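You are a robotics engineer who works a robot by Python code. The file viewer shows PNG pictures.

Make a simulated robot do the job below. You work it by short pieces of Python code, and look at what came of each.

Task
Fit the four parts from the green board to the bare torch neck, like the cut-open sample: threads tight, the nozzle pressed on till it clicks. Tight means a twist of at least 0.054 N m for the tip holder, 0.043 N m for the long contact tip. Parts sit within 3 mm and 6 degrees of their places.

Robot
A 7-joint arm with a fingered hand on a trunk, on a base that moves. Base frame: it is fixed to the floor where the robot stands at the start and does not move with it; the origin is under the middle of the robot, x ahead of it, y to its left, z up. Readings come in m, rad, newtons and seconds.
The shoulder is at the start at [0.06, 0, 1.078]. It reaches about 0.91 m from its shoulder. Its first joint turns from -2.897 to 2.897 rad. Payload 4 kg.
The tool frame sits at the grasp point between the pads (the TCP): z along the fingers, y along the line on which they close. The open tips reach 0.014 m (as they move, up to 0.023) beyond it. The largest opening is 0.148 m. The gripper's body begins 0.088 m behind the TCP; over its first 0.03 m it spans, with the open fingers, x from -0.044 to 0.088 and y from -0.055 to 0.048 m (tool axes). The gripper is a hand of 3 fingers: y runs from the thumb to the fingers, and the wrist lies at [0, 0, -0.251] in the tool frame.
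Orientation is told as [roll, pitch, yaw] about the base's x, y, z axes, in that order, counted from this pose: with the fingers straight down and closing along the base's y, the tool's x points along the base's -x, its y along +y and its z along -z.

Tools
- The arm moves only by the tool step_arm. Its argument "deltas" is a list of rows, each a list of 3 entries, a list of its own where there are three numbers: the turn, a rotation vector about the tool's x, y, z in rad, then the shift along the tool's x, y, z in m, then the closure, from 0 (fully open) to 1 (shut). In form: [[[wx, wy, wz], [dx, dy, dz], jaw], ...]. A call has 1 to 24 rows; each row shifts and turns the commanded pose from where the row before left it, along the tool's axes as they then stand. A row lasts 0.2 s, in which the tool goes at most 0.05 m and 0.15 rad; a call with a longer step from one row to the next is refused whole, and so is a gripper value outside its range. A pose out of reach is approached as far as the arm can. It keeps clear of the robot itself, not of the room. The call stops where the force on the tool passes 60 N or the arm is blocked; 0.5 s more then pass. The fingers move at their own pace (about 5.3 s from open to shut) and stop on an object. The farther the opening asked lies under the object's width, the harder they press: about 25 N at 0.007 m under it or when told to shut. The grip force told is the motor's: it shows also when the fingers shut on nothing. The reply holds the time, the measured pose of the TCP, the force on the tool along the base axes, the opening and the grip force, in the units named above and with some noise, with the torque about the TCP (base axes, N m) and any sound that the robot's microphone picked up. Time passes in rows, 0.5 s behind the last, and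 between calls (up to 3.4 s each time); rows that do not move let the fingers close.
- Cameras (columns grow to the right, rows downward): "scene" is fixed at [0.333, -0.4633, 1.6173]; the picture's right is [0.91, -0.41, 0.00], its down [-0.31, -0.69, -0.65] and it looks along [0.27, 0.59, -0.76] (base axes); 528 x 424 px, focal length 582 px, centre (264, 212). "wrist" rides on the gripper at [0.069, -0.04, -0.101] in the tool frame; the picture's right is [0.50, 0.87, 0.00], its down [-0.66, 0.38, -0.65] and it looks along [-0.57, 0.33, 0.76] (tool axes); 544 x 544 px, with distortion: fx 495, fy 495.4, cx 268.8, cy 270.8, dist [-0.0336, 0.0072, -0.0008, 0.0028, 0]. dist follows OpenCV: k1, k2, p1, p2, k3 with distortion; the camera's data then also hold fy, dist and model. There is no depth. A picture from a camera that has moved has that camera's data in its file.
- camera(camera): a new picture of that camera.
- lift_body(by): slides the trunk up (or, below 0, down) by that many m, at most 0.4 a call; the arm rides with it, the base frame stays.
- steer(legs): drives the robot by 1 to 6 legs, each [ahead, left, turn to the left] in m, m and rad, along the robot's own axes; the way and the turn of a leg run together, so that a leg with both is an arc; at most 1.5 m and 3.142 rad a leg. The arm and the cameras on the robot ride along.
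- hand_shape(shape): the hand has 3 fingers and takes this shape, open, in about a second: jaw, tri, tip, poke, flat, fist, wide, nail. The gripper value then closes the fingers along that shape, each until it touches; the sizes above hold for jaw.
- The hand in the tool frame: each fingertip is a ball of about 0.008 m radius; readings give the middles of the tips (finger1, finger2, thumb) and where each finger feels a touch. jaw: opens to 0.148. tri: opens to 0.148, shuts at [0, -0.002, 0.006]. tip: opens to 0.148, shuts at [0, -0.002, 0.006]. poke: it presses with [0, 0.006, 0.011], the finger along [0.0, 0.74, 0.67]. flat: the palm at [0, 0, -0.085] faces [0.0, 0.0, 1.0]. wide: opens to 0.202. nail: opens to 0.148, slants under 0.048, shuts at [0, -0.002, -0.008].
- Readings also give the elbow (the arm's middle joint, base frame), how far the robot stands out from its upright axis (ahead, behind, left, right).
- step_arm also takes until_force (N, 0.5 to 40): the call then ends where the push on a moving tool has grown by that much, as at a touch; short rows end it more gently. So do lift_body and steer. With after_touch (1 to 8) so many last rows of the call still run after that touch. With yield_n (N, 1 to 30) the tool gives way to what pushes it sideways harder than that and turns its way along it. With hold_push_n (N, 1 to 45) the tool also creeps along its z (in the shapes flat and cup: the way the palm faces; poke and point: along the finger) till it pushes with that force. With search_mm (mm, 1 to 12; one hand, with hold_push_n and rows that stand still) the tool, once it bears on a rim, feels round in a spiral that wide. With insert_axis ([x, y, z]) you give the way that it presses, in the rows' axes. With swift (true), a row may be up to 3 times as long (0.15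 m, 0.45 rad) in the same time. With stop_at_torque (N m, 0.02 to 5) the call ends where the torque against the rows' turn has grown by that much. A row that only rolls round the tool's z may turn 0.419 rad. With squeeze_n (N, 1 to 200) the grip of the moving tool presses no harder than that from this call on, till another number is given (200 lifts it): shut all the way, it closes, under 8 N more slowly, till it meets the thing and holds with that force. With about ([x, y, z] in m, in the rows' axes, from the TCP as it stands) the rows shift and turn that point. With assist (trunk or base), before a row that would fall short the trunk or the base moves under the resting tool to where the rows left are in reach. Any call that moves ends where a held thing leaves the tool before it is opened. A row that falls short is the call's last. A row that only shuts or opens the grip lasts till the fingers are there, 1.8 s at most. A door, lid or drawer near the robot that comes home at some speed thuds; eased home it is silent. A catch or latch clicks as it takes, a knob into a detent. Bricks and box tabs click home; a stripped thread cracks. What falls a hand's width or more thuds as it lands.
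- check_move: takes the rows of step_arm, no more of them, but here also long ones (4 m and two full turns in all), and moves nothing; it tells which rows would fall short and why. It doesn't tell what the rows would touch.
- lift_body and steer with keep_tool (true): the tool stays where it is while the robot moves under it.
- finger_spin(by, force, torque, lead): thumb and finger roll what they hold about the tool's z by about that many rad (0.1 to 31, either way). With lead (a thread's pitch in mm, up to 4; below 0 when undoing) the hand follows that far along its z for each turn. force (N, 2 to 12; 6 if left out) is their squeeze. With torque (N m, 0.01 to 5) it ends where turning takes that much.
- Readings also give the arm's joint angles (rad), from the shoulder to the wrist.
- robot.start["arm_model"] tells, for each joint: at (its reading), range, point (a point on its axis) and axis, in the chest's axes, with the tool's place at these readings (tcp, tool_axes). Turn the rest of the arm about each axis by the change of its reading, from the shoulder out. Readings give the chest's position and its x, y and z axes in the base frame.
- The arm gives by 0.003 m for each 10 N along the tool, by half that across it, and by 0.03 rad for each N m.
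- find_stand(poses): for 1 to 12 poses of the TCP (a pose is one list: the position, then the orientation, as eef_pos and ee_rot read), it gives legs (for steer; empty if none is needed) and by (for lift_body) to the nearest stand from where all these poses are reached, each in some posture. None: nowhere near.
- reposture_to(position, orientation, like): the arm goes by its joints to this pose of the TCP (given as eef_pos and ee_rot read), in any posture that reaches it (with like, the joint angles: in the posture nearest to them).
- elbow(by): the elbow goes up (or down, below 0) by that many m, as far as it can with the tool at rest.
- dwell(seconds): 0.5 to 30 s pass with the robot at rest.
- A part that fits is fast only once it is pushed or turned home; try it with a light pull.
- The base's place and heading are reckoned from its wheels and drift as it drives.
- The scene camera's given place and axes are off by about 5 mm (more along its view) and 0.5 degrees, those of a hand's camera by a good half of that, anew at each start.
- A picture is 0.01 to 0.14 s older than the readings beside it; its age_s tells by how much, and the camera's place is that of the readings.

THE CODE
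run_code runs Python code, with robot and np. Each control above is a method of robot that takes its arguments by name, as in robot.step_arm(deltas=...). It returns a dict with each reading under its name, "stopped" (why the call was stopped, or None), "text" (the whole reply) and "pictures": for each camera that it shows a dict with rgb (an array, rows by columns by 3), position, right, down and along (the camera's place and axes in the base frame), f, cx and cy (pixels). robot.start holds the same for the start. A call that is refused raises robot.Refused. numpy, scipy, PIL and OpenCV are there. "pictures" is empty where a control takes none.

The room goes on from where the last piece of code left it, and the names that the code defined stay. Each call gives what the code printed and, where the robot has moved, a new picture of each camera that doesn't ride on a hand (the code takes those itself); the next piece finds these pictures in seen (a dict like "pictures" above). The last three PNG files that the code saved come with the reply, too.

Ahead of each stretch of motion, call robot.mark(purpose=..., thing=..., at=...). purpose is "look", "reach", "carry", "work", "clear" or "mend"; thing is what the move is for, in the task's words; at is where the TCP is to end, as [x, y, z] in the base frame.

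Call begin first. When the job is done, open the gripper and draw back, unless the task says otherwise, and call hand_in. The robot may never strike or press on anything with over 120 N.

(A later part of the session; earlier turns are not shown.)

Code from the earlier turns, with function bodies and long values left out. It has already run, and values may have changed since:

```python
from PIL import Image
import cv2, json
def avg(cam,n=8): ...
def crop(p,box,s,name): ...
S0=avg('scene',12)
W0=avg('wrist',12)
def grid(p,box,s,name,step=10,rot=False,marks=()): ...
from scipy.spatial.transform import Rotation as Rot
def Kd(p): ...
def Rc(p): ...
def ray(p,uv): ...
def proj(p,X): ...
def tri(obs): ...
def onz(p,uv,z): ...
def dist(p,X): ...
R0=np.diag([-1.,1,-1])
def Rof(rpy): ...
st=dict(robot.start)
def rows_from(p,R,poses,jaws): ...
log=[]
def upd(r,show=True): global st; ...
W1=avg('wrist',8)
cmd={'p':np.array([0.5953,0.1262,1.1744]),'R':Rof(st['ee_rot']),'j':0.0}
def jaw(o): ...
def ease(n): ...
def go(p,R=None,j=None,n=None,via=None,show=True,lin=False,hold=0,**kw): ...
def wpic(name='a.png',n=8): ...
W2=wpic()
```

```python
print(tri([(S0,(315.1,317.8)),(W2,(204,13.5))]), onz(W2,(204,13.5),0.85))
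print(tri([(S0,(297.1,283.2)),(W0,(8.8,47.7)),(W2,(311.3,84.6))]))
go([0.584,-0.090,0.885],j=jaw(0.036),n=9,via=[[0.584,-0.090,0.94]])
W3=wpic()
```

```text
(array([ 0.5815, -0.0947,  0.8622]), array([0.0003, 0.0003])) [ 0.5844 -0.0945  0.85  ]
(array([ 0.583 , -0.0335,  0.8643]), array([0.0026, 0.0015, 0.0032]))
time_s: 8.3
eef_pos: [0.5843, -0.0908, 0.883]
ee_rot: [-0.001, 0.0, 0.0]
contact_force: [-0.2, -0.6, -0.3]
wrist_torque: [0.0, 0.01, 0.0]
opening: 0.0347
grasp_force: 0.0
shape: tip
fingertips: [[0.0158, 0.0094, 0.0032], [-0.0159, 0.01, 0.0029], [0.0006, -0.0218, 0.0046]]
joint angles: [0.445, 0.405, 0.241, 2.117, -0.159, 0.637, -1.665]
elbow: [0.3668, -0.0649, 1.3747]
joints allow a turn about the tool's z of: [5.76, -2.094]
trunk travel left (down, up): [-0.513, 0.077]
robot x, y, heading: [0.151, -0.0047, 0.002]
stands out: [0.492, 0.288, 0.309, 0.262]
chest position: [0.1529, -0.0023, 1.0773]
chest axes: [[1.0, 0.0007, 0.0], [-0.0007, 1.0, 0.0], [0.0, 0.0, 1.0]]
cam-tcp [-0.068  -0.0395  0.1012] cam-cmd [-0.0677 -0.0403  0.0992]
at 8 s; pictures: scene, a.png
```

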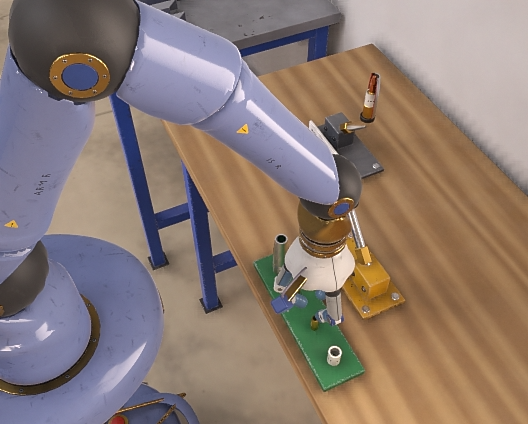

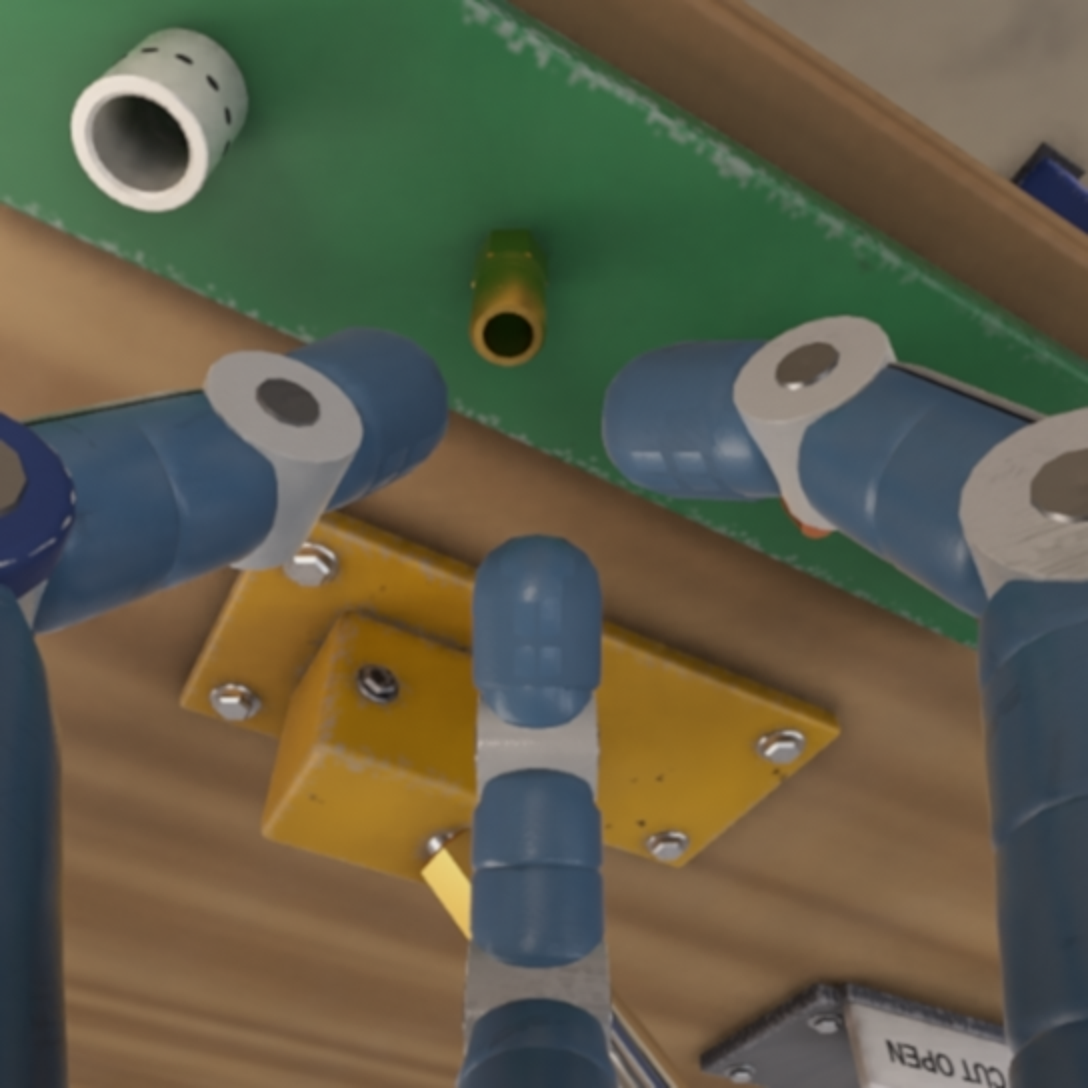

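```python
def circ(c,r,n=40,R=np.eye(3)):
    a=np.linspace(0,2*np.pi,n,endpoint=False); return np.array(c)+(np.c_[np.cos(a),np.sin(a),0*a]*r)@R.T
def ball(p,c,r=0.008):
    v=c-p['position'];L=np.linalg.norm(v);v/=L; a=np.cross(v,[0,0,1]);a/=np.linalg.norm(a);b=np.cross(v,a)
    return proj(p,circ(c,r,40,np.c_[a,b,v]))
def tipsw(s): return np.array(s['eef_pos'])+np.array(s['fingertips'])@Rof(s['ee_rot']).T
grid(W3,(140,100,400,350),4,'a.png',step=20,marks=[ball(W3,c) for c in tipsw(st)]+[proj(W3,[np.array(st['eef_pos'])-[0,0,z] for z in np.arange(0,0.061,0.005)])])
grid(W3,(220,100,290,195),11,'b.png')
grid(W3,(25,5,135,115),9,'c.png')
print(tri([(W3,(253.5,166.5)),(W2,(204,13.5))]))
for W in (W0,W1,W2,W3): print(W['position'],W['right'],W['down'],W['along'])
```

```text
(array([ 0.5873, -0.0946,  0.8398]), array([0.0003, 0.0003]))
[0.3745 0.0886 1.2746] [-0.4999  0.866  -0.0004] [0.6559 0.3789 0.6528] [ 0.5655  0.3261 -0.7575]
[0.5264 0.0875 1.2757] [-0.5005  0.8658  0.0019] [0.6557 0.3776 0.6539] [ 0.5654  0.3285 -0.7566]
[ 0.5184 -0.0976  1.1006] [-0.5003  0.8658 -0.0001] [0.655  0.3787 0.6539] [ 0.5662  0.3271 -0.7566]
[ 0.5163 -0.1303  0.9842] [-0.4996  0.8662  0.0016] [0.6569 0.3777 0.6525] [ 0.5646  0.327  -0.7578]
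at 8 s; pictures: a.png, b.png, c.png
```

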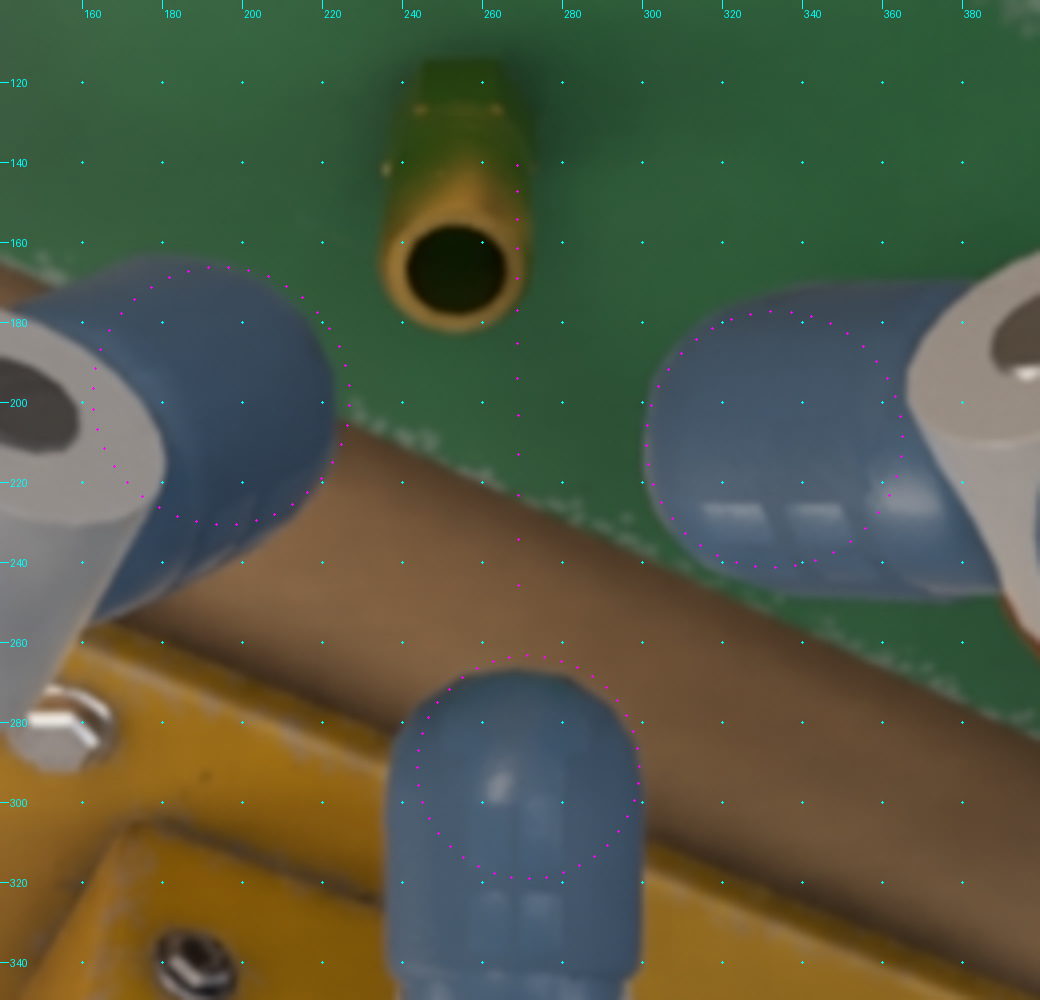

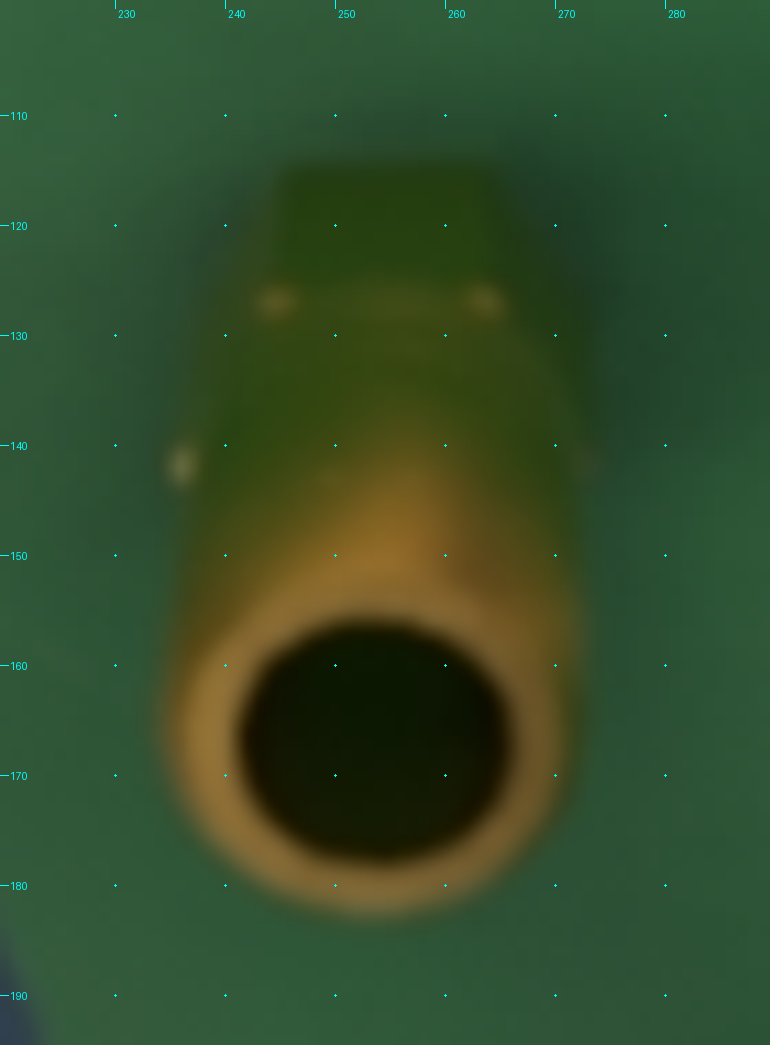

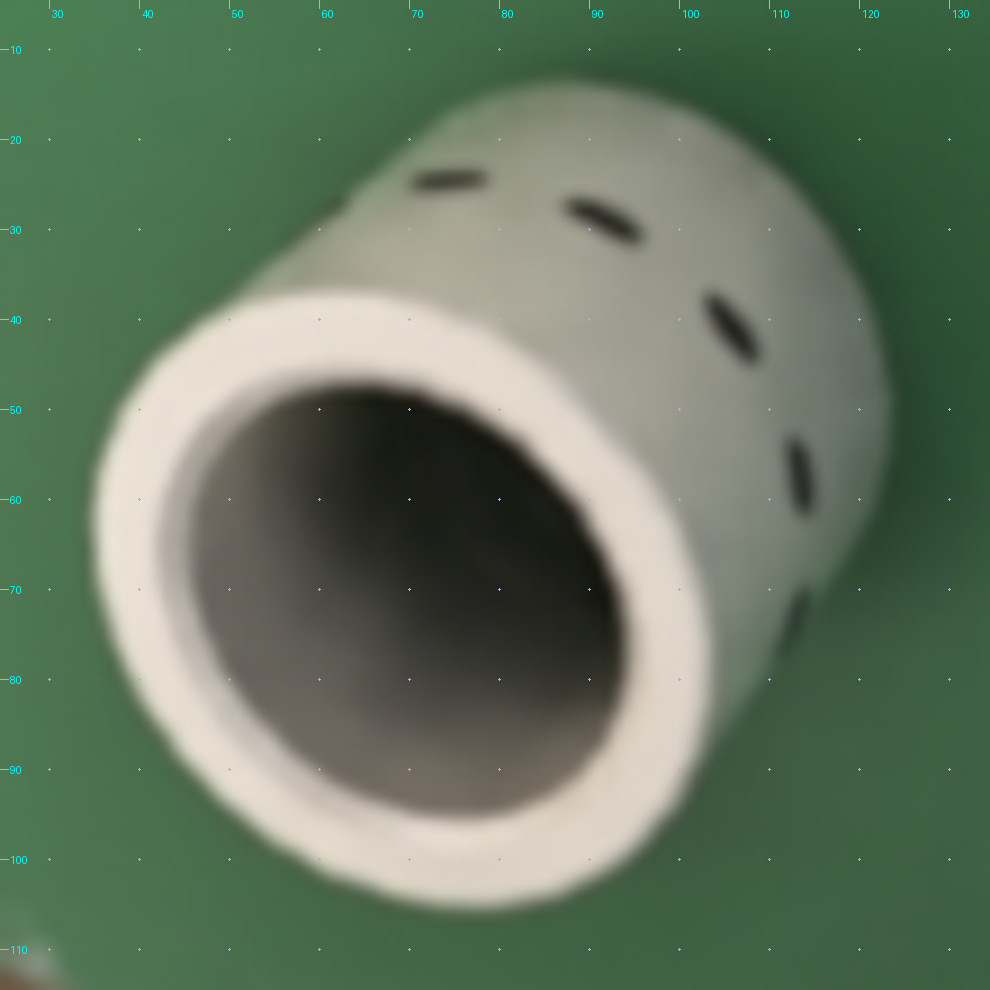

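```python
from scipy import ndimage as ndi
from scipy.optimize import least_squares
def blob(p,uv,r=3,sig=1.2,sign=-1):
    g=p['rgb'].astype(float).sum(2); L=-sign*ndi.gaussian_laplace(g,sig)
    us=np.arange(uv[0]-r,uv[0]+r,0.1);vs=np.arange(uv[1]-r,uv[1]+r,0.1);U,V=np.meshgrid(us,vs)
    m=ndi.map_coordinates(L,[V,U],order=3);i=np.unravel_index(m.argmax(),m.shape);return (round(U[i],1),round(V[i],1))
V={'S0':S0,'W0':W0,'W1':W1,'W2':W2,'W3':W3}
F={'A':{'W0':(57.3,184.4),'W1':(102,58),'W2':(275,266),'W3':(320.5,411.5),'S0':(352.3,240.7)},
'B':{'W0':(55.2,165.5),'W1':(100.5,31.5),'W2':(280.5,242.5),'W3':(329.5,389),'S0':(344,248)},
'C':{'W0':(48.7,166.6),'W1':(93,32.5),'W2':(270.5,243.5),'W3':(317,389.5)}}
for k in F:
    for v in F[k]: F[k][v]=blob(V[v],F[k][v],1.5 if v!='S0' else 0.5)
F.update({'b1':{'S0':(323.2,244.5),'W0':(81.5,153.2),'W1':(134,11),'W2':(326.5,225.5),'W3':(390.5,374)},
'b2':{'S0':(350,234),'W0':(67.2,194),'W1':(113.5,70.5),'W2':(286.5,278),'W3':(334,424)},
'b3':{'S0':(365.3,308),'W3':(155,284)},'b4':{'S0':(395,295.5),'W3':(116,352)},
'yc1':{'S0':(313.5,243),'W0':(98,147),'W1':(154,4),'W2':(350,218.5),'W3':(420.5,366)},
'yc2':{'W0':(77.5,205),'W1':(123.5,86),'W2':(293,290.5),'W3':(340,433)},
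'tip':{'S0':(297.1,283.2),'W0':(8.8,47.7),'W2':(311.3,84.6)},
'hold':{'S0':(315.1,317.8),'W2':(204,13.5),'W3':(253.6,166.8)},
'dif':{'S0':(334.6,351.5),'W3':(69.3,70.7)},
'noz':{'S0':(280.9,238.4),'W0':(64.4,103)},
'gc':{'S0':(253,261.5),'W0':(142.5,51),'W2':(474,88)},
'stud':{'S0':(352.2,185.6),'W1':(42,102)},
'sb1':{'S0':(376,165.5),'W0':(137,308),'W1':(184,225.5),'W2':(327.5,409)},
'sc':{'W0':(257.5,329),'W1':(325,247.5),'W2':(494,438),'S0':(310,120.5)},
'bl':{'W2':(122.5,236),'W3':(131,416),'S0':(389.5,277)},
'sk':{'W2':(166,178),'W3':(188.5,341.5),'S0':(363,288.5)},
'stip':{'S0':(374.5,76),'W0':(121.8,446.3),'W1':(184.5,361)},
})
def sheet(F,name,keys=None,h=10,s=7):
    from PIL import ImageDraw
    keys=keys or list(F); w=2*h*s; m=max(len(F[k]) for k in keys)
    im=Image.new('RGB',(w*len(keys),w*m)); d=ImageDraw.Draw(im)
    for i,k in enumerate(keys):
        for j,(v,uv) in enumerate(F[k].items()):
            M=np.array([[1/s,0,uv[0]-h],[0,1/s,uv[1]-h]])
            c=cv2.warpAffine(V[v]['rgb'],M,(w,w),flags=cv2.INTER_CUBIC|cv2.WARP_INVERSE_MAP)
            im.paste(Image.fromarray(c),(i*w,j*w)); X=i*w+w//2;Y=j*w+w//2
            d.ellipse([X-1,Y-1,X+1,Y+1],fill=(255,0,255)); d.text((i*w+2,j*w+2),k+' '+v,fill=(0,255,255))
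    im.save(name)
ks=list(F); sheet(F,'a.png',ks[:10]); sheet(F,'b.png',ks[10:])
```

```text
at 8 s; pictures: a.png, b.png
```

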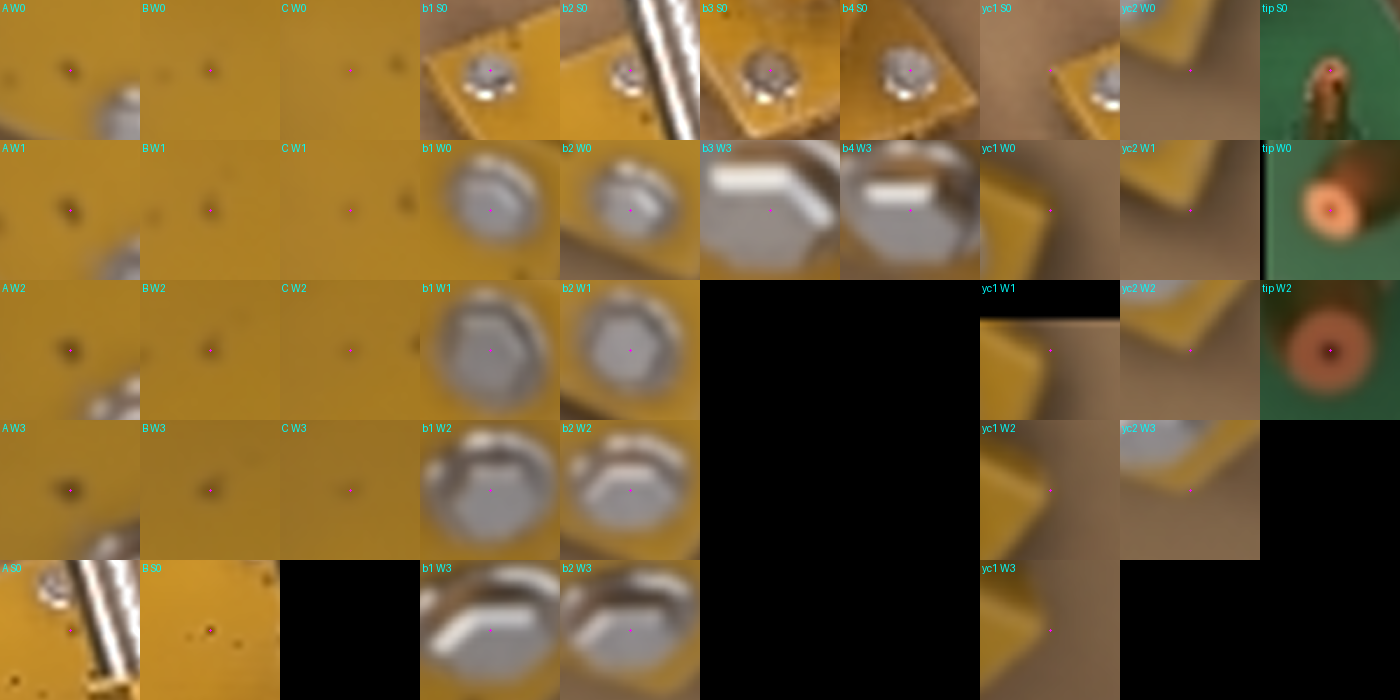

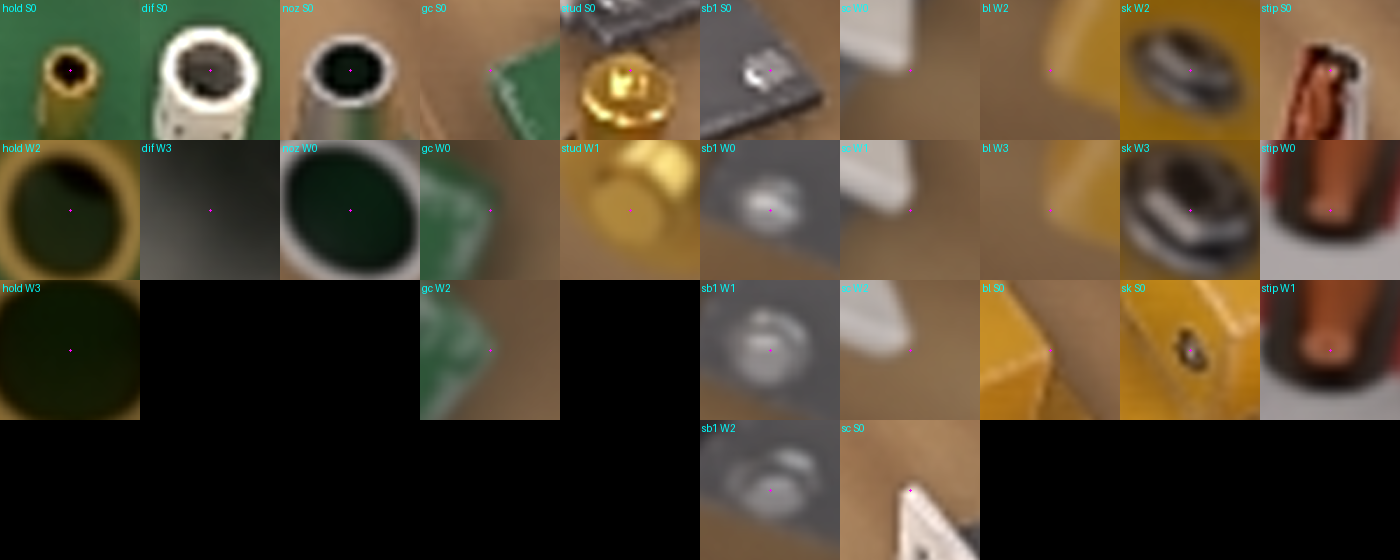

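```python
F['b1']['W3']=(390.9,375.3);F['b2']['W3']=(334.1,424.8);F['b1']['W2']=(326.4,226.9);F['b1']['W1']=(133.6,11.7);F['b2']['W1']=(112.9,70.4);F['b2']['W2']=(286.3,278.5)
F['b3']['W3']=(154.2,284.7);F['b4']['W3']=(115.8,353.5);F['hold']['W2']=(203.3,14.6);F['sb1']['W1']=(183.8,226.6);F['sb1']['W2']=(327.8,409.6);F['sb1']['S0']=(376,164.8)
F['sk']['W2']=(165.2,177);F['sk']['W3']=(188.3,338.2)
del F['sc']['S0']
SIG={k:0.5 for k in F}; SIG.update({'A':.3,'B':.3,'C':.3,'tip':.3,'hold':.3,'yc1':1,'yc2':1,'gc':1,'sc':1.2,'bl':1,'sk':1.5,'stip':.8,'stud':.7,'sb1':.7})
def adj(p,dt,dw):
    q=dict(p);R=Rc(p);q['position']=np.array(p['position'])+R@dt;R2=R@Rot.from_rotvec(dw).as_matrix();q['right'],q['down'],q['along']=R2.T;return q
TIPOBS=[('W3',c,proj(W3,c)[0]+d) for c,d in zip(tipsw(W3['st']),[(0,0.5),(-3.5,4.5),(-2,-1)])]
def BA(extra=None,verbose=True):
    global C,X3,MOUNT
    vs=list(V);ks=[k for k in F if len(F[k])>1]
    x0=np.r_[np.zeros(6+6*len(vs)),np.concatenate([tri([(V[v],uv) for v,uv in F[k].items()])[0] for k in ks])]
    def un(x):
        C={}
        for i,v in enumerate(vs):
            e=x[6+6*i:12+6*i]
            C[v]=adj(V[v],e[:3],e[3:]) if v[0]=='S' else adj(V[v],e[:3]+x[:3],e[3:]+x[3:6])
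        return C,dict(zip(ks,x[6+6*len(vs):].reshape(-1,3)))
    def res(x):
        C,X=un(x); r=[x[:3]/0.003,x[3:6]/0.005]
        for i,v in enumerate(vs):
            e=x[6+6*i:12+6*i];R=Rc(V[v])
            if v[0]=='S': r+=[e[:3]/0.007,e[3:]/0.009]
            elif v=='W0': r+=[R@e[:3]/[.004,.004,.0006],R@e[3:]/[.001,.001,.004]]
            else: r+=[e[:3]/0.0007,e[3:]/0.0015]
            kk=[k for k in ks if v in F[k]]
            if kk: r.append(((proj(C[v],[X[k] for k in kk])-[F[k][v] for k in kk])/np.array([SIG.get(k,.5) for k in kk])[:,None]).ravel())
        for v,c,uv in TIPOBS: r.append((proj(adj(V[v],x[:3],x[3:6]),c)[0]-uv)/3)
        if extra: r.append(extra(C,X))
        return np.concatenate(r)
    s=least_squares(res,x0,x_scale=0.001,loss='soft_l1',f_scale=2,max_nfev=40)
    C,X3=un(s.x);MOUNT=s.x[:6]; sd=np.sqrt(np.diag(np.linalg.inv(s.jac.T@s.jac)))
    print('cost',s.cost,'mount',s.x[:6],sd[:6])
    for i,v in enumerate(vs): print(v,Rc(V[v])@s.x[6+6*i:9+6*i],Rc(V[v])@s.x[9+6*i:12+6*i])
    for i,k in enumerate(ks):
        if verbose is True or k in verbose: print(k,X3[k],sd[6+6*len(vs)+3*i:][:3],{v:np.round(proj(C[v],X3[k])[0]-uv,1).tolist() for v,uv in F[k].items()})
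BA()
```

```text
cost 10.26743996550847 mount [ 0.0003 -0.0003  0.0022  0.0014  0.0008 -0.0013] [0.0006 0.0007 0.0022 0.0033 0.0034 0.003 ]
S0 [-0.0034 -0.0052  0.0039] [-0.0057  0.0005 -0.0044]
W0 [-0.0007  0.0005  0.0001] [ 0.0001 -0.0002 -0.0003]
W1 [-0.     -0.0001 -0.0002] [-0.0001  0.     -0.0002]
W2 [-0.0001 -0.0002 -0.0001] [-0.0004  0.0006  0.    ]
W3 [0.0002 0.0003 0.0002] [ 0.0002 -0.0001  0.0003]
A [0.7279 0.0295 0.8095] [0.0018 0.0013 0.0023] {'W0': [0.0, -0.0], 'W1': [-0.0, -0.0], 'W2': [0.0, -0.0], 'W3': [0.1, 0.0], 'S0': [0.2, -0.1]}
B [0.7067 0.0215 0.8093] [0.0018 0.0013 0.0023] {'W0': [0.0, 0.1], 'W1': [0.0, 0.0], 'W2': [-0.1, -0.0], 'W3': [0.0, 0.0], 'S0': [-0.2, 0.2]}
C [0.711  0.0155 0.8094] [0.0018 0.0013 0.0023] {'W0': [0.0, -0.0], 'W1': [0.0, -0.0], 'W2': [-0.0, -0.0], 'W3': [-0.0, 0.0]}
b1 [0.6764 0.0416 0.812 ] [0.0017 0.0013 0.0023] {'S0': [-0.2, 0.1], 'W0': [-0.2, -0.3], 'W1': [0.1, 0.2], 'W2': [0.2, -0.0], 'W3': [-0.2, 0.1]}
b2 [0.7323 0.0424 0.8125] [0.0018 0.0013 0.0023] {'S0': [0.8, -0.4], 'W0': [0.0, -0.0], 'W1': [0.0, -0.3], 'W2': [0.1, 0.1], 'W3': [-0.0, -0.1]}
b3 [ 0.6782 -0.0975  0.8119] [0.0022 0.0012 0.0028] {'S0': [0.0, -0.2], 'W3': [-0.0, -0.0]}
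b4 [ 0.7338 -0.0974  0.813 ] [0.0023 0.0012 0.0026] {'S0': [-0.0, -0.4], 'W3': [-0.1, -0.1]}
yc1 [0.6641 0.0538 0.8086] [0.0018 0.0014 0.0024] {'S0': [-0.2, 0.0], 'W0': [-0.7, 0.1], 'W1': [-0.9, 0.9], 'W2': [0.4, 0.3], 'W3': [0.5, -0.8]}
yc2 [0.7437 0.0556 0.8083] [0.002  0.0015 0.0025] {'W0': [-0.2, -0.4], 'W1': [0.0, 0.3], 'W2': [0.0, 0.1], 'W3': [0.1, -0.0]}
tip [ 0.5863 -0.0338  0.853 ] [0.0015 0.0011 0.0024] {'S0': [-0.0, -0.1], 'W0': [0.0, -0.1], 'W2': [-0.0, 0.0]}
hold [ 0.5874 -0.094   0.8402] [0.0015 0.001  0.0025] {'S0': [-0.0, 0.1], 'W2': [-0.0, -0.0], 'W3': [0.0, 0.0]}
dif [ 0.5876 -0.1546  0.8385] [0.0016 0.0011 0.0027] {'S0': [-0.2, 0.2], 'W3': [-0.0, 0.0]}
noz [0.5856 0.0263 0.8963] [0.0016 0.0012 0.0025] {'S0': [-0.1, 0.1], 'W0': [-0.0, 0.1]}
gc [0.5514 0.0604 0.8103] [0.0017 0.0015 0.0028] {'S0': [-0.3, 0.0], 'W0': [-0.1, 0.5], 'W2': [-0.0, -0.2]}
stud [0.7048 0.0248 0.9676] [0.0018 0.0012 0.0026] {'S0': [0.5, -0.4], 'W1': [0.1, -0.2]}
sb1 [0.862  0.1705 0.8121] [0.0025 0.0018 0.0029] {'S0': [-0.3, 0.1], 'W0': [-0.0, 0.7], 'W1': [-0.2, 0.0], 'W2': [0.0, -0.4]}
sc [0.7877 0.3124 0.8414] [0.0029 0.0025 0.0033] {'W0': [0.2, -0.1], 'W1': [0.3, -0.5], 'W2': [-0.5, 0.5]}
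bl [ 0.7241 -0.0838  0.852 ] [0.0022 0.0012 0.0025] {'W2': [-0.3, 0.2], 'W3': [0.2, -0.0], 'S0': [-0.2, 0.3]}
sk [ 0.6857 -0.0745  0.8291] [0.0027 0.0013 0.0033] {'W2': [0.2, -0.2], 'W3': [0.0, 0.2], 'S0': [0.4, 0.7]}
stip [0.8346 0.1881 1.0187] [0.0031 0.0018 0.0029] {'S0': [-0.1, 0.3], 'W0': [0.1, 0.1], 'W1': [-0.0, 0.1]}
at 8 s; pictures: none, as the robot has not moved
```

```python
def scal(p):
    q=dict(C['S0']);q['rgb']=p['rgb'];return q
def wcal(p): return adj(p,MOUNT[:3],MOUNT[3:])
S3=avg('scene',10); q=scal(S3)
grid(q,(270,270,350,340),12,'a.png',marks=[ball(q,c) for c in tipsw(st)])
q=scal(S0); grid(q,(60,20,210,145),7,'b.png',marks=[ball(q,c+[-.0007,.0005,0]) for c in tipsw(robot.start)])
q=wcal(W2); grid(q,(40,100,480,400),2.8,'c.png',step=20,marks=[ball(q,c) for c in tipsw(W2['st'])])
```

```text
at 8 s; pictures: a.png, b.png, c.png
```

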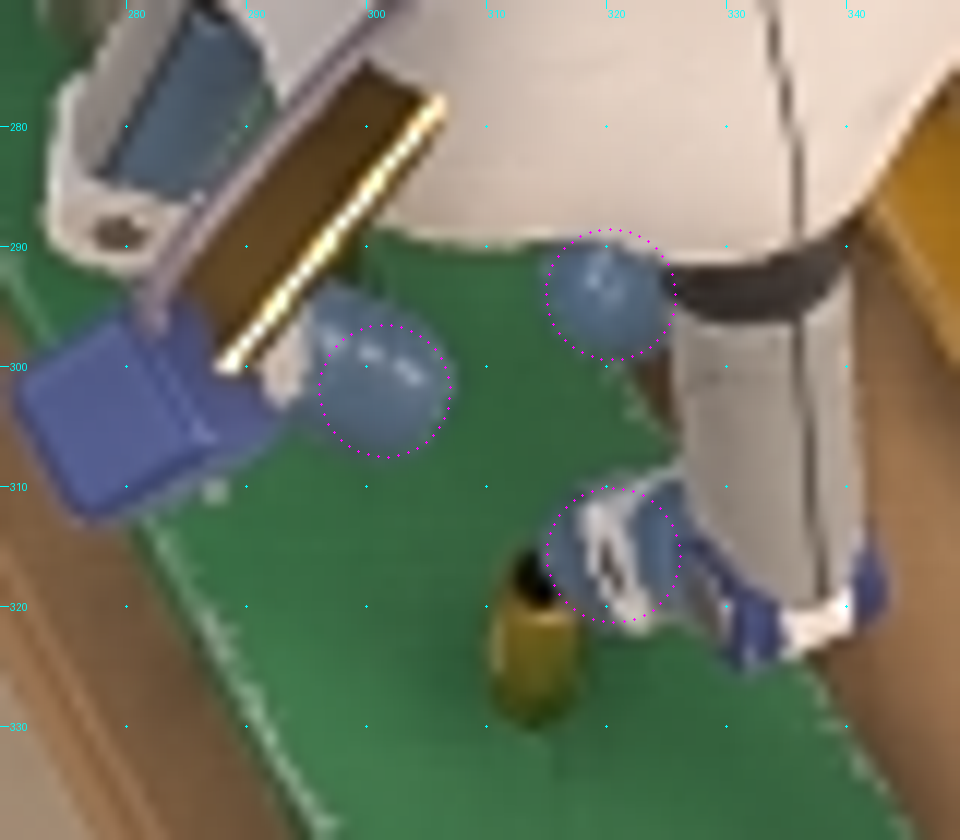

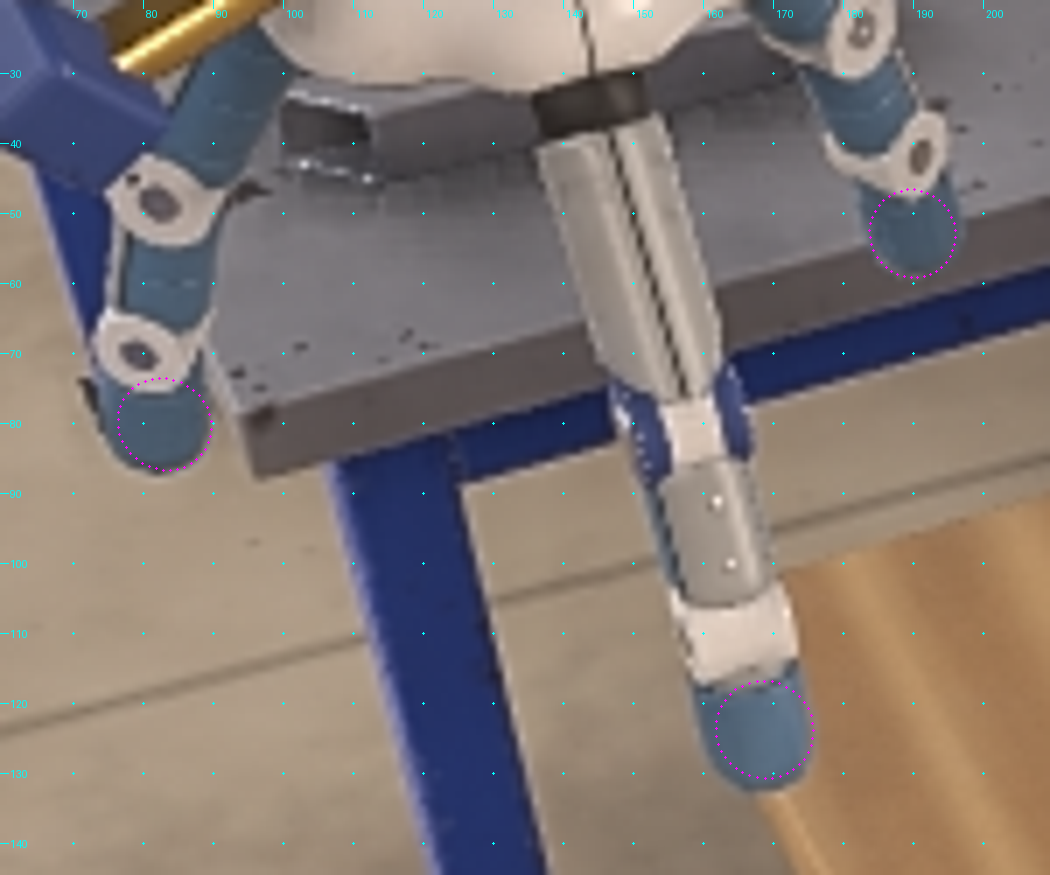

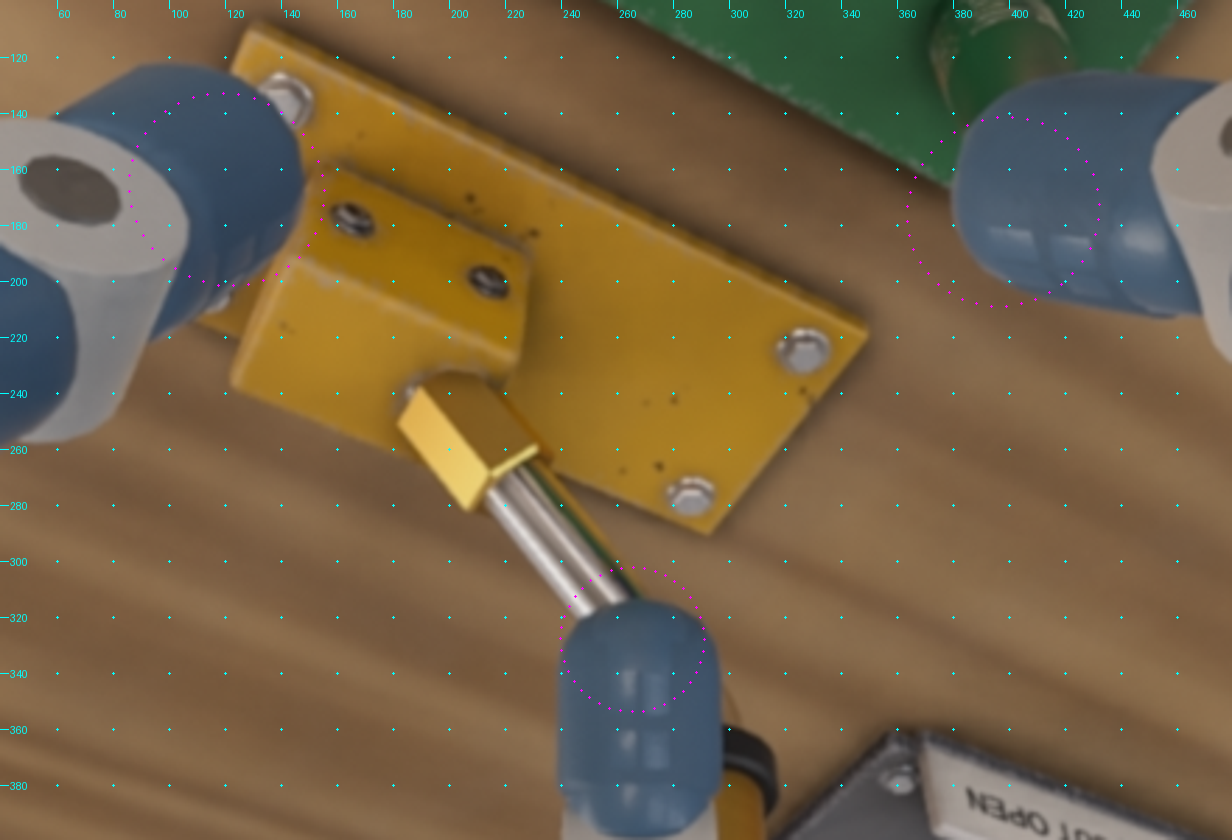

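```python
def rel(d,**kw): return go(cmd['p']+np.array(d),**kw)
d=np.array([0.5874,-0.093,0.836])-[0.5848,-0.0906,0.8831]
rel(d,n=6,via=[cmd['p']+[d[0],d[1],-0.015]],hold=1)
W4=wpic(); q=wcal(W4)
grid(q,(170,130,370,330),5,'a.png',step=10,marks=[ball(q,c) for c in tipsw(st)]+[proj(q,circ(X3['hold'],0.004))])
```

```text
time_s: 10.0
eef_pos: [0.5878, -0.0923, 0.8369]
ee_rot: [-0.001, 0.0, 0.0]
contact_force: [-0.1, -0.2, 0.9]
wrist_torque: [-0.01, -0.02, -0.02]
opening: 0.0366
grasp_force: 0.1
shape: tip
fingertips: [[0.0223, 0.0135, 0.0063], [-0.0215, 0.0126, 0.0051], [-0.0006, -0.0261, 0.0057]]
joint angles: [0.412, 0.522, 0.204, 2.126, -0.206, 0.513, -1.625]
elbow: [0.3977, -0.0756, 1.3509]
joints allow a turn about the tool's z of: [5.76, -2.094]
trunk travel left (down, up): [-0.513, 0.077]
robot x, y, heading: [0.151, -0.0047, 0.002]
stands out: [0.496, 0.288, 0.309, 0.262]
chest position: [0.1529, -0.0023, 1.0773]
chest axes: [[1.0, 0.0007, 0.0], [-0.0007, 1.0, -0.0001], [0.0, 0.0001, 1.0]]
cam-tcp [-0.0696 -0.0381  0.1012] cam-cmd [-0.0684 -0.038   0.1002]
at 10 s; pictures: scene, a.png
```

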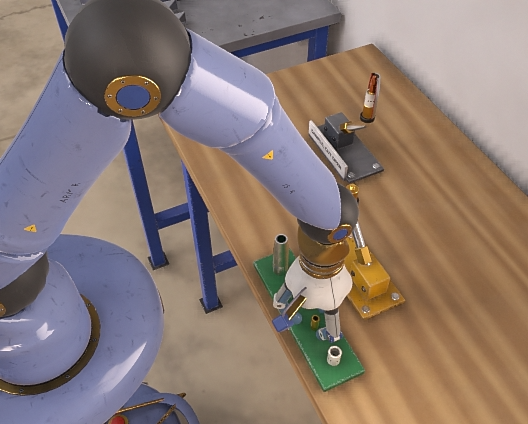

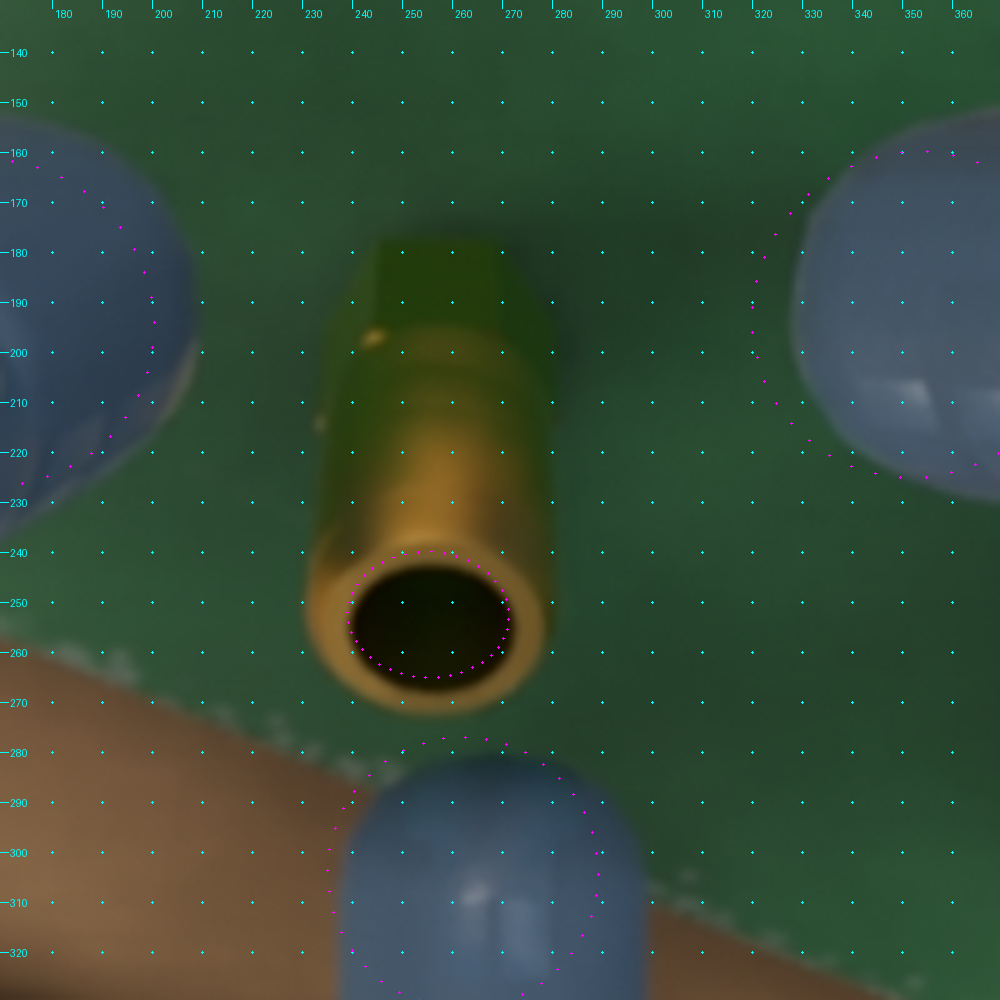

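```python
rel([0.0015,-0.0026,0.0005],n=2,j=jaw(0.024),hold=2,squeeze_n=5)
W5=wpic(); q=wcal(W5)
CAMT=np.array([0.0688,-0.0397,-0.101]); RCT=np.array([[0.5,0.866,0],[-0.6560,0.3787,-0.6530],[-0.5655,0.3265,0.7574]]).T
def tcam(p=None):
    t={'position':CAMT,'right':RCT[:,0],'down':RCT[:,1],'along':RCT[:,2]}; t.update({k:W0[k] for k in('f','fy','cx','cy','dist')}); t=adj(t,MOUNT[:3],MOUNT[3:])
    if p is not None: t['rgb']=p['rgb']
    return t
t=tcam(W5)
grid(t,(170,130,370,330),5,'a.png',step=10,marks=[ball(t,np.array(c)) for c in st['fingertips']]+[proj(t,circ([0,0,st['eef_pos'][2]-X3['hold'][2]],0.004))])
```

```text
time_s: 11.3
eef_pos: [0.5884, -0.0934, 0.8378]
ee_rot: [-0.001, 0.0, 0.0]
contact_force: [0.6, -0.5, -0.2]
mean force: [0.14, 0.08, 0.33]
wrist_torque: [0.03, 0.02, -0.02]
opening: 0.0238
grasp_force: 0.1
shape: tip
fingertips: [[0.017, 0.01, 0.0065], [-0.0173, 0.01, 0.0063], [0.0004, -0.0194, 0.0055]]
joint angles: [0.419, 0.524, 0.206, 2.119, -0.206, 0.518, -1.632]
elbow: [0.3939, -0.0747, 1.3551]
joints allow a turn about the tool's z of: [5.76, -2.094]
trunk travel left (down, up): [-0.513, 0.077]
robot x, y, heading: [0.151, -0.0047, 0.002]
stands out: [0.493, 0.288, 0.309, 0.262]
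chest position: [0.153, -0.0023, 1.0773]
chest axes: [[1.0, 0.0007, -0.0001], [-0.0007, 1.0, 0.0], [0.0001, 0.0, 1.0]]
cam-tcp [-0.0689 -0.0396  0.1017] cam-cmd [-0.0686 -0.038   0.1011]
at 11 s; pictures: scene, a.png
```

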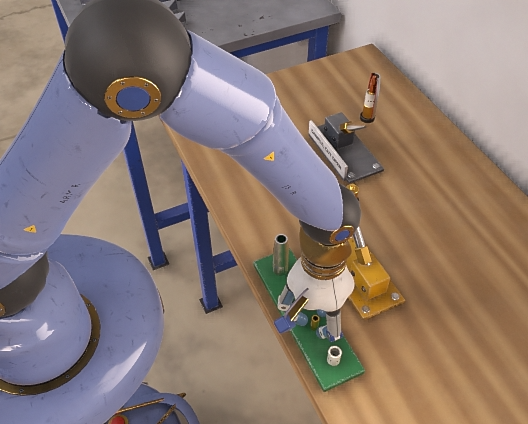

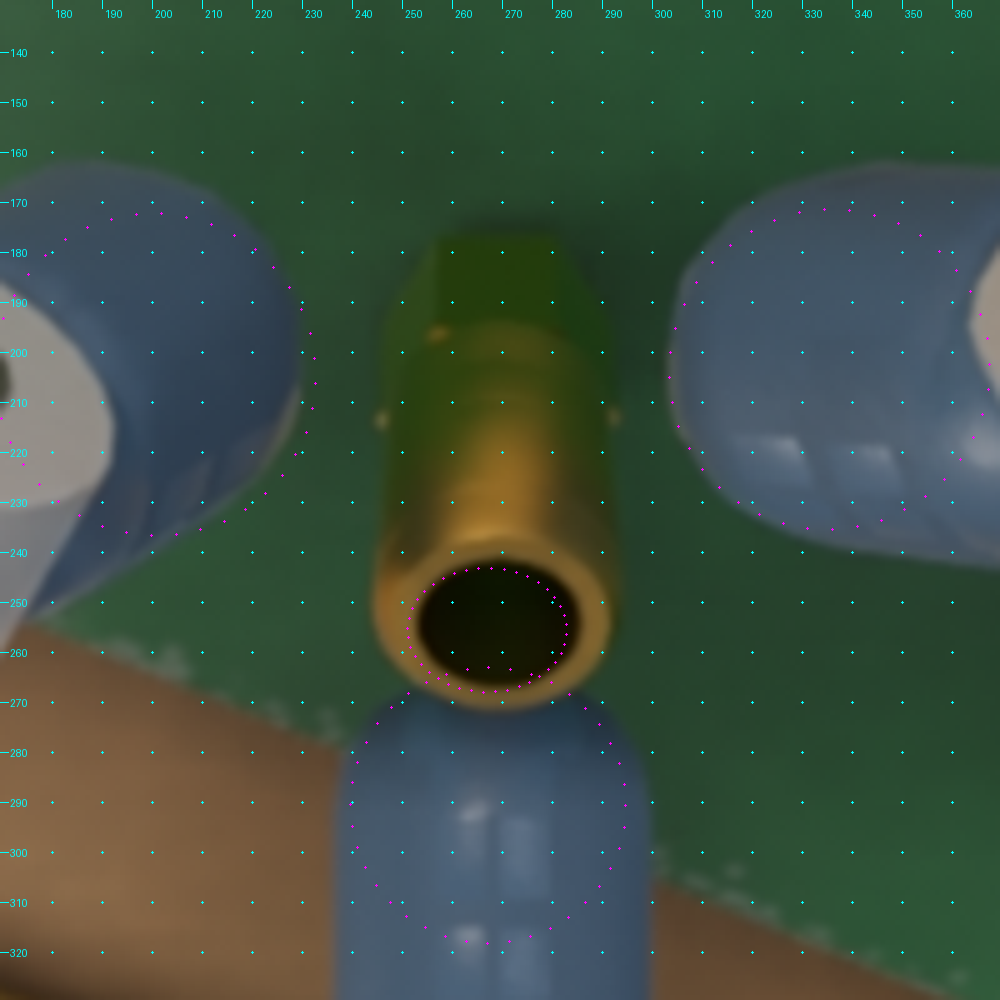

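```python
Z=[[0,0,0],[0,0,0]]
upd(robot.step_arm(deltas=[Z+[1.0]]*2,squeeze_n=7)); cmd['j']=1.0
W6=wpic(); t=tcam(W6)
grid(t,(170,130,370,330),5,'a.png',step=10,marks=[ball(t,np.array(c)) for c in st['fingertips']]+[proj(t,circ([0,0,st['eef_pos'][2]-X3['hold'][2]],0.004))])
```

```text
time_s: 12.6
eef_pos: [0.5884, -0.0936, 0.8377]
ee_rot: [-0.001, 0.0, 0.0]
contact_force: [-1.1, 0.8, 0.1]
mean force: [-0.26, -0.13, 0.25]
wrist_torque: [0.02, 0.02, -0.01]
opening: 0.0078
grasp_force: 6.5
shape: tip
fingertips: [[0.0109, 0.0064, 0.0061], [-0.0116, 0.0059, 0.0061], [0.0006, -0.0113, 0.0064]]
touch: [[0.0069, 0.004, 0.0058], [-0.0047, 0.0046, 0.0059], [0.0001, -0.0052, 0.0058]]
joint angles: [0.419, 0.524, 0.204, 2.119, -0.206, 0.518, -1.632]
elbow: [0.3939, -0.0747, 1.3551]
joints allow a turn about the tool's z of: [5.76, -2.094]
trunk travel left (down, up): [-0.513, 0.077]
robot x, y, heading: [0.151, -0.0047, 0.002]
stands out: [0.489, 0.288, 0.309, 0.262]
chest position: [0.153, -0.0023, 1.0773]
chest axes: [[1.0, 0.0007, -0.0001], [-0.0007, 1.0, 0.0], [0.0001, 0.0, 1.0]]
cam-tcp [-0.0689 -0.0395  0.1017] cam-cmd [-0.0686 -0.0381  0.101 ]
at 13 s; pictures: scene, a.png
```

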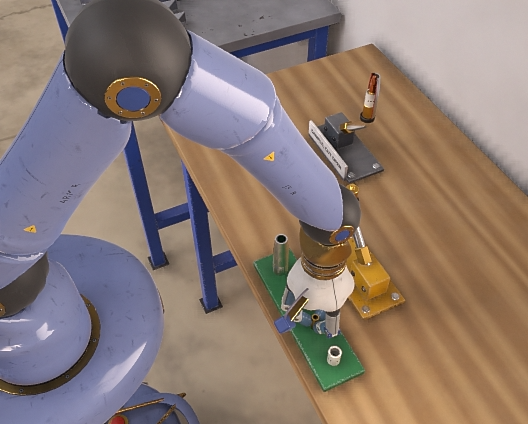

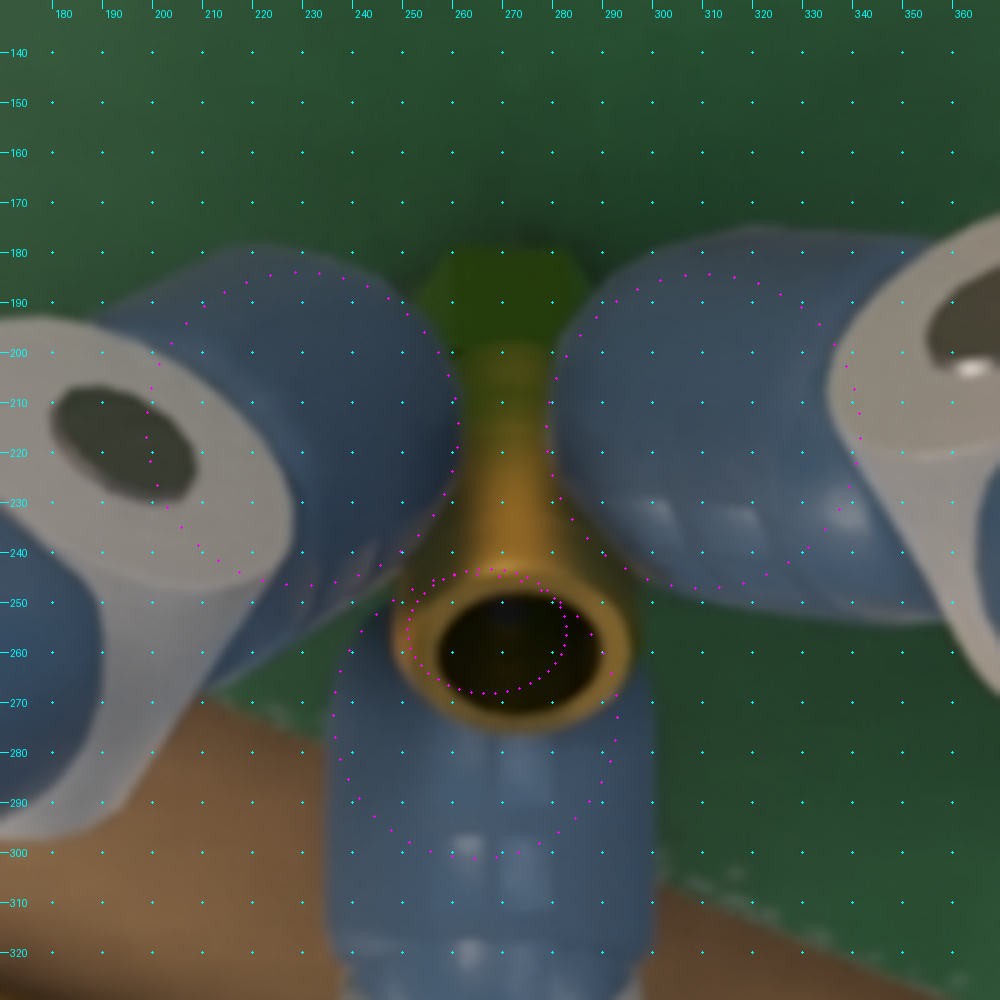

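```python
robot.mark(purpose='carry',thing='tip holder',at=[0.7045,0.025,0.992])
p=cmd['p']
go([0.704,0.024,1.010],n=16,via=[p+[0,0,0.07],p+[0,0,0.17],[0.68,0.0,1.05]],squeeze_n=12,hold=1)
W7=wpic(); t=tcam(W7)
grid(t,(190,90,350,290),5,'b.png',step=10,marks=[proj(wcal(W7),circ(X3['stud'],0.003))])
```

```text
time_s: 16.5
eef_pos: [0.7041, 0.0254, 1.0098]
ee_rot: [-0.001, 0.0, 0.0]
contact_force: [-0.1, -0.7, 0.1]
wrist_torque: [0.03, 0.0, 0.02]
opening: 0.0097
grasp_force: 12.1
shape: tip
fingertips: [[0.0107, 0.0051, 0.0054], [-0.01, 0.0072, 0.0052], [-0.0004, -0.01, 0.0046]]
touch: [[0.0064, 0.0043, 0.0046], [-0.0049, 0.0046, 0.0046], [0.0003, -0.0052, 0.0056]]
joint angles: [0.192, 0.483, 0.339, 1.538, -0.169, 1.15, -1.391]
elbow: [0.4018, -0.0258, 1.3611]
joints allow a turn about the tool's z of: [5.236, -2.269]
trunk travel left (down, up): [-0.513, 0.077]
robot x, y, heading: [0.151, -0.0047, 0.002]
stands out: [0.605, 0.288, 0.309, 0.262]
chest position: [0.153, -0.0023, 1.0773]
chest axes: [[1.0, 0.0007, -0.0001], [-0.0007, 1.0, 0.0], [0.0001, 0.0, 1.0]]
cam-tcp [-0.0693 -0.0404  0.101 ] cam-cmd [-0.0692 -0.039   0.1008]
at 16 s; pictures: scene, a.png, b.png
```

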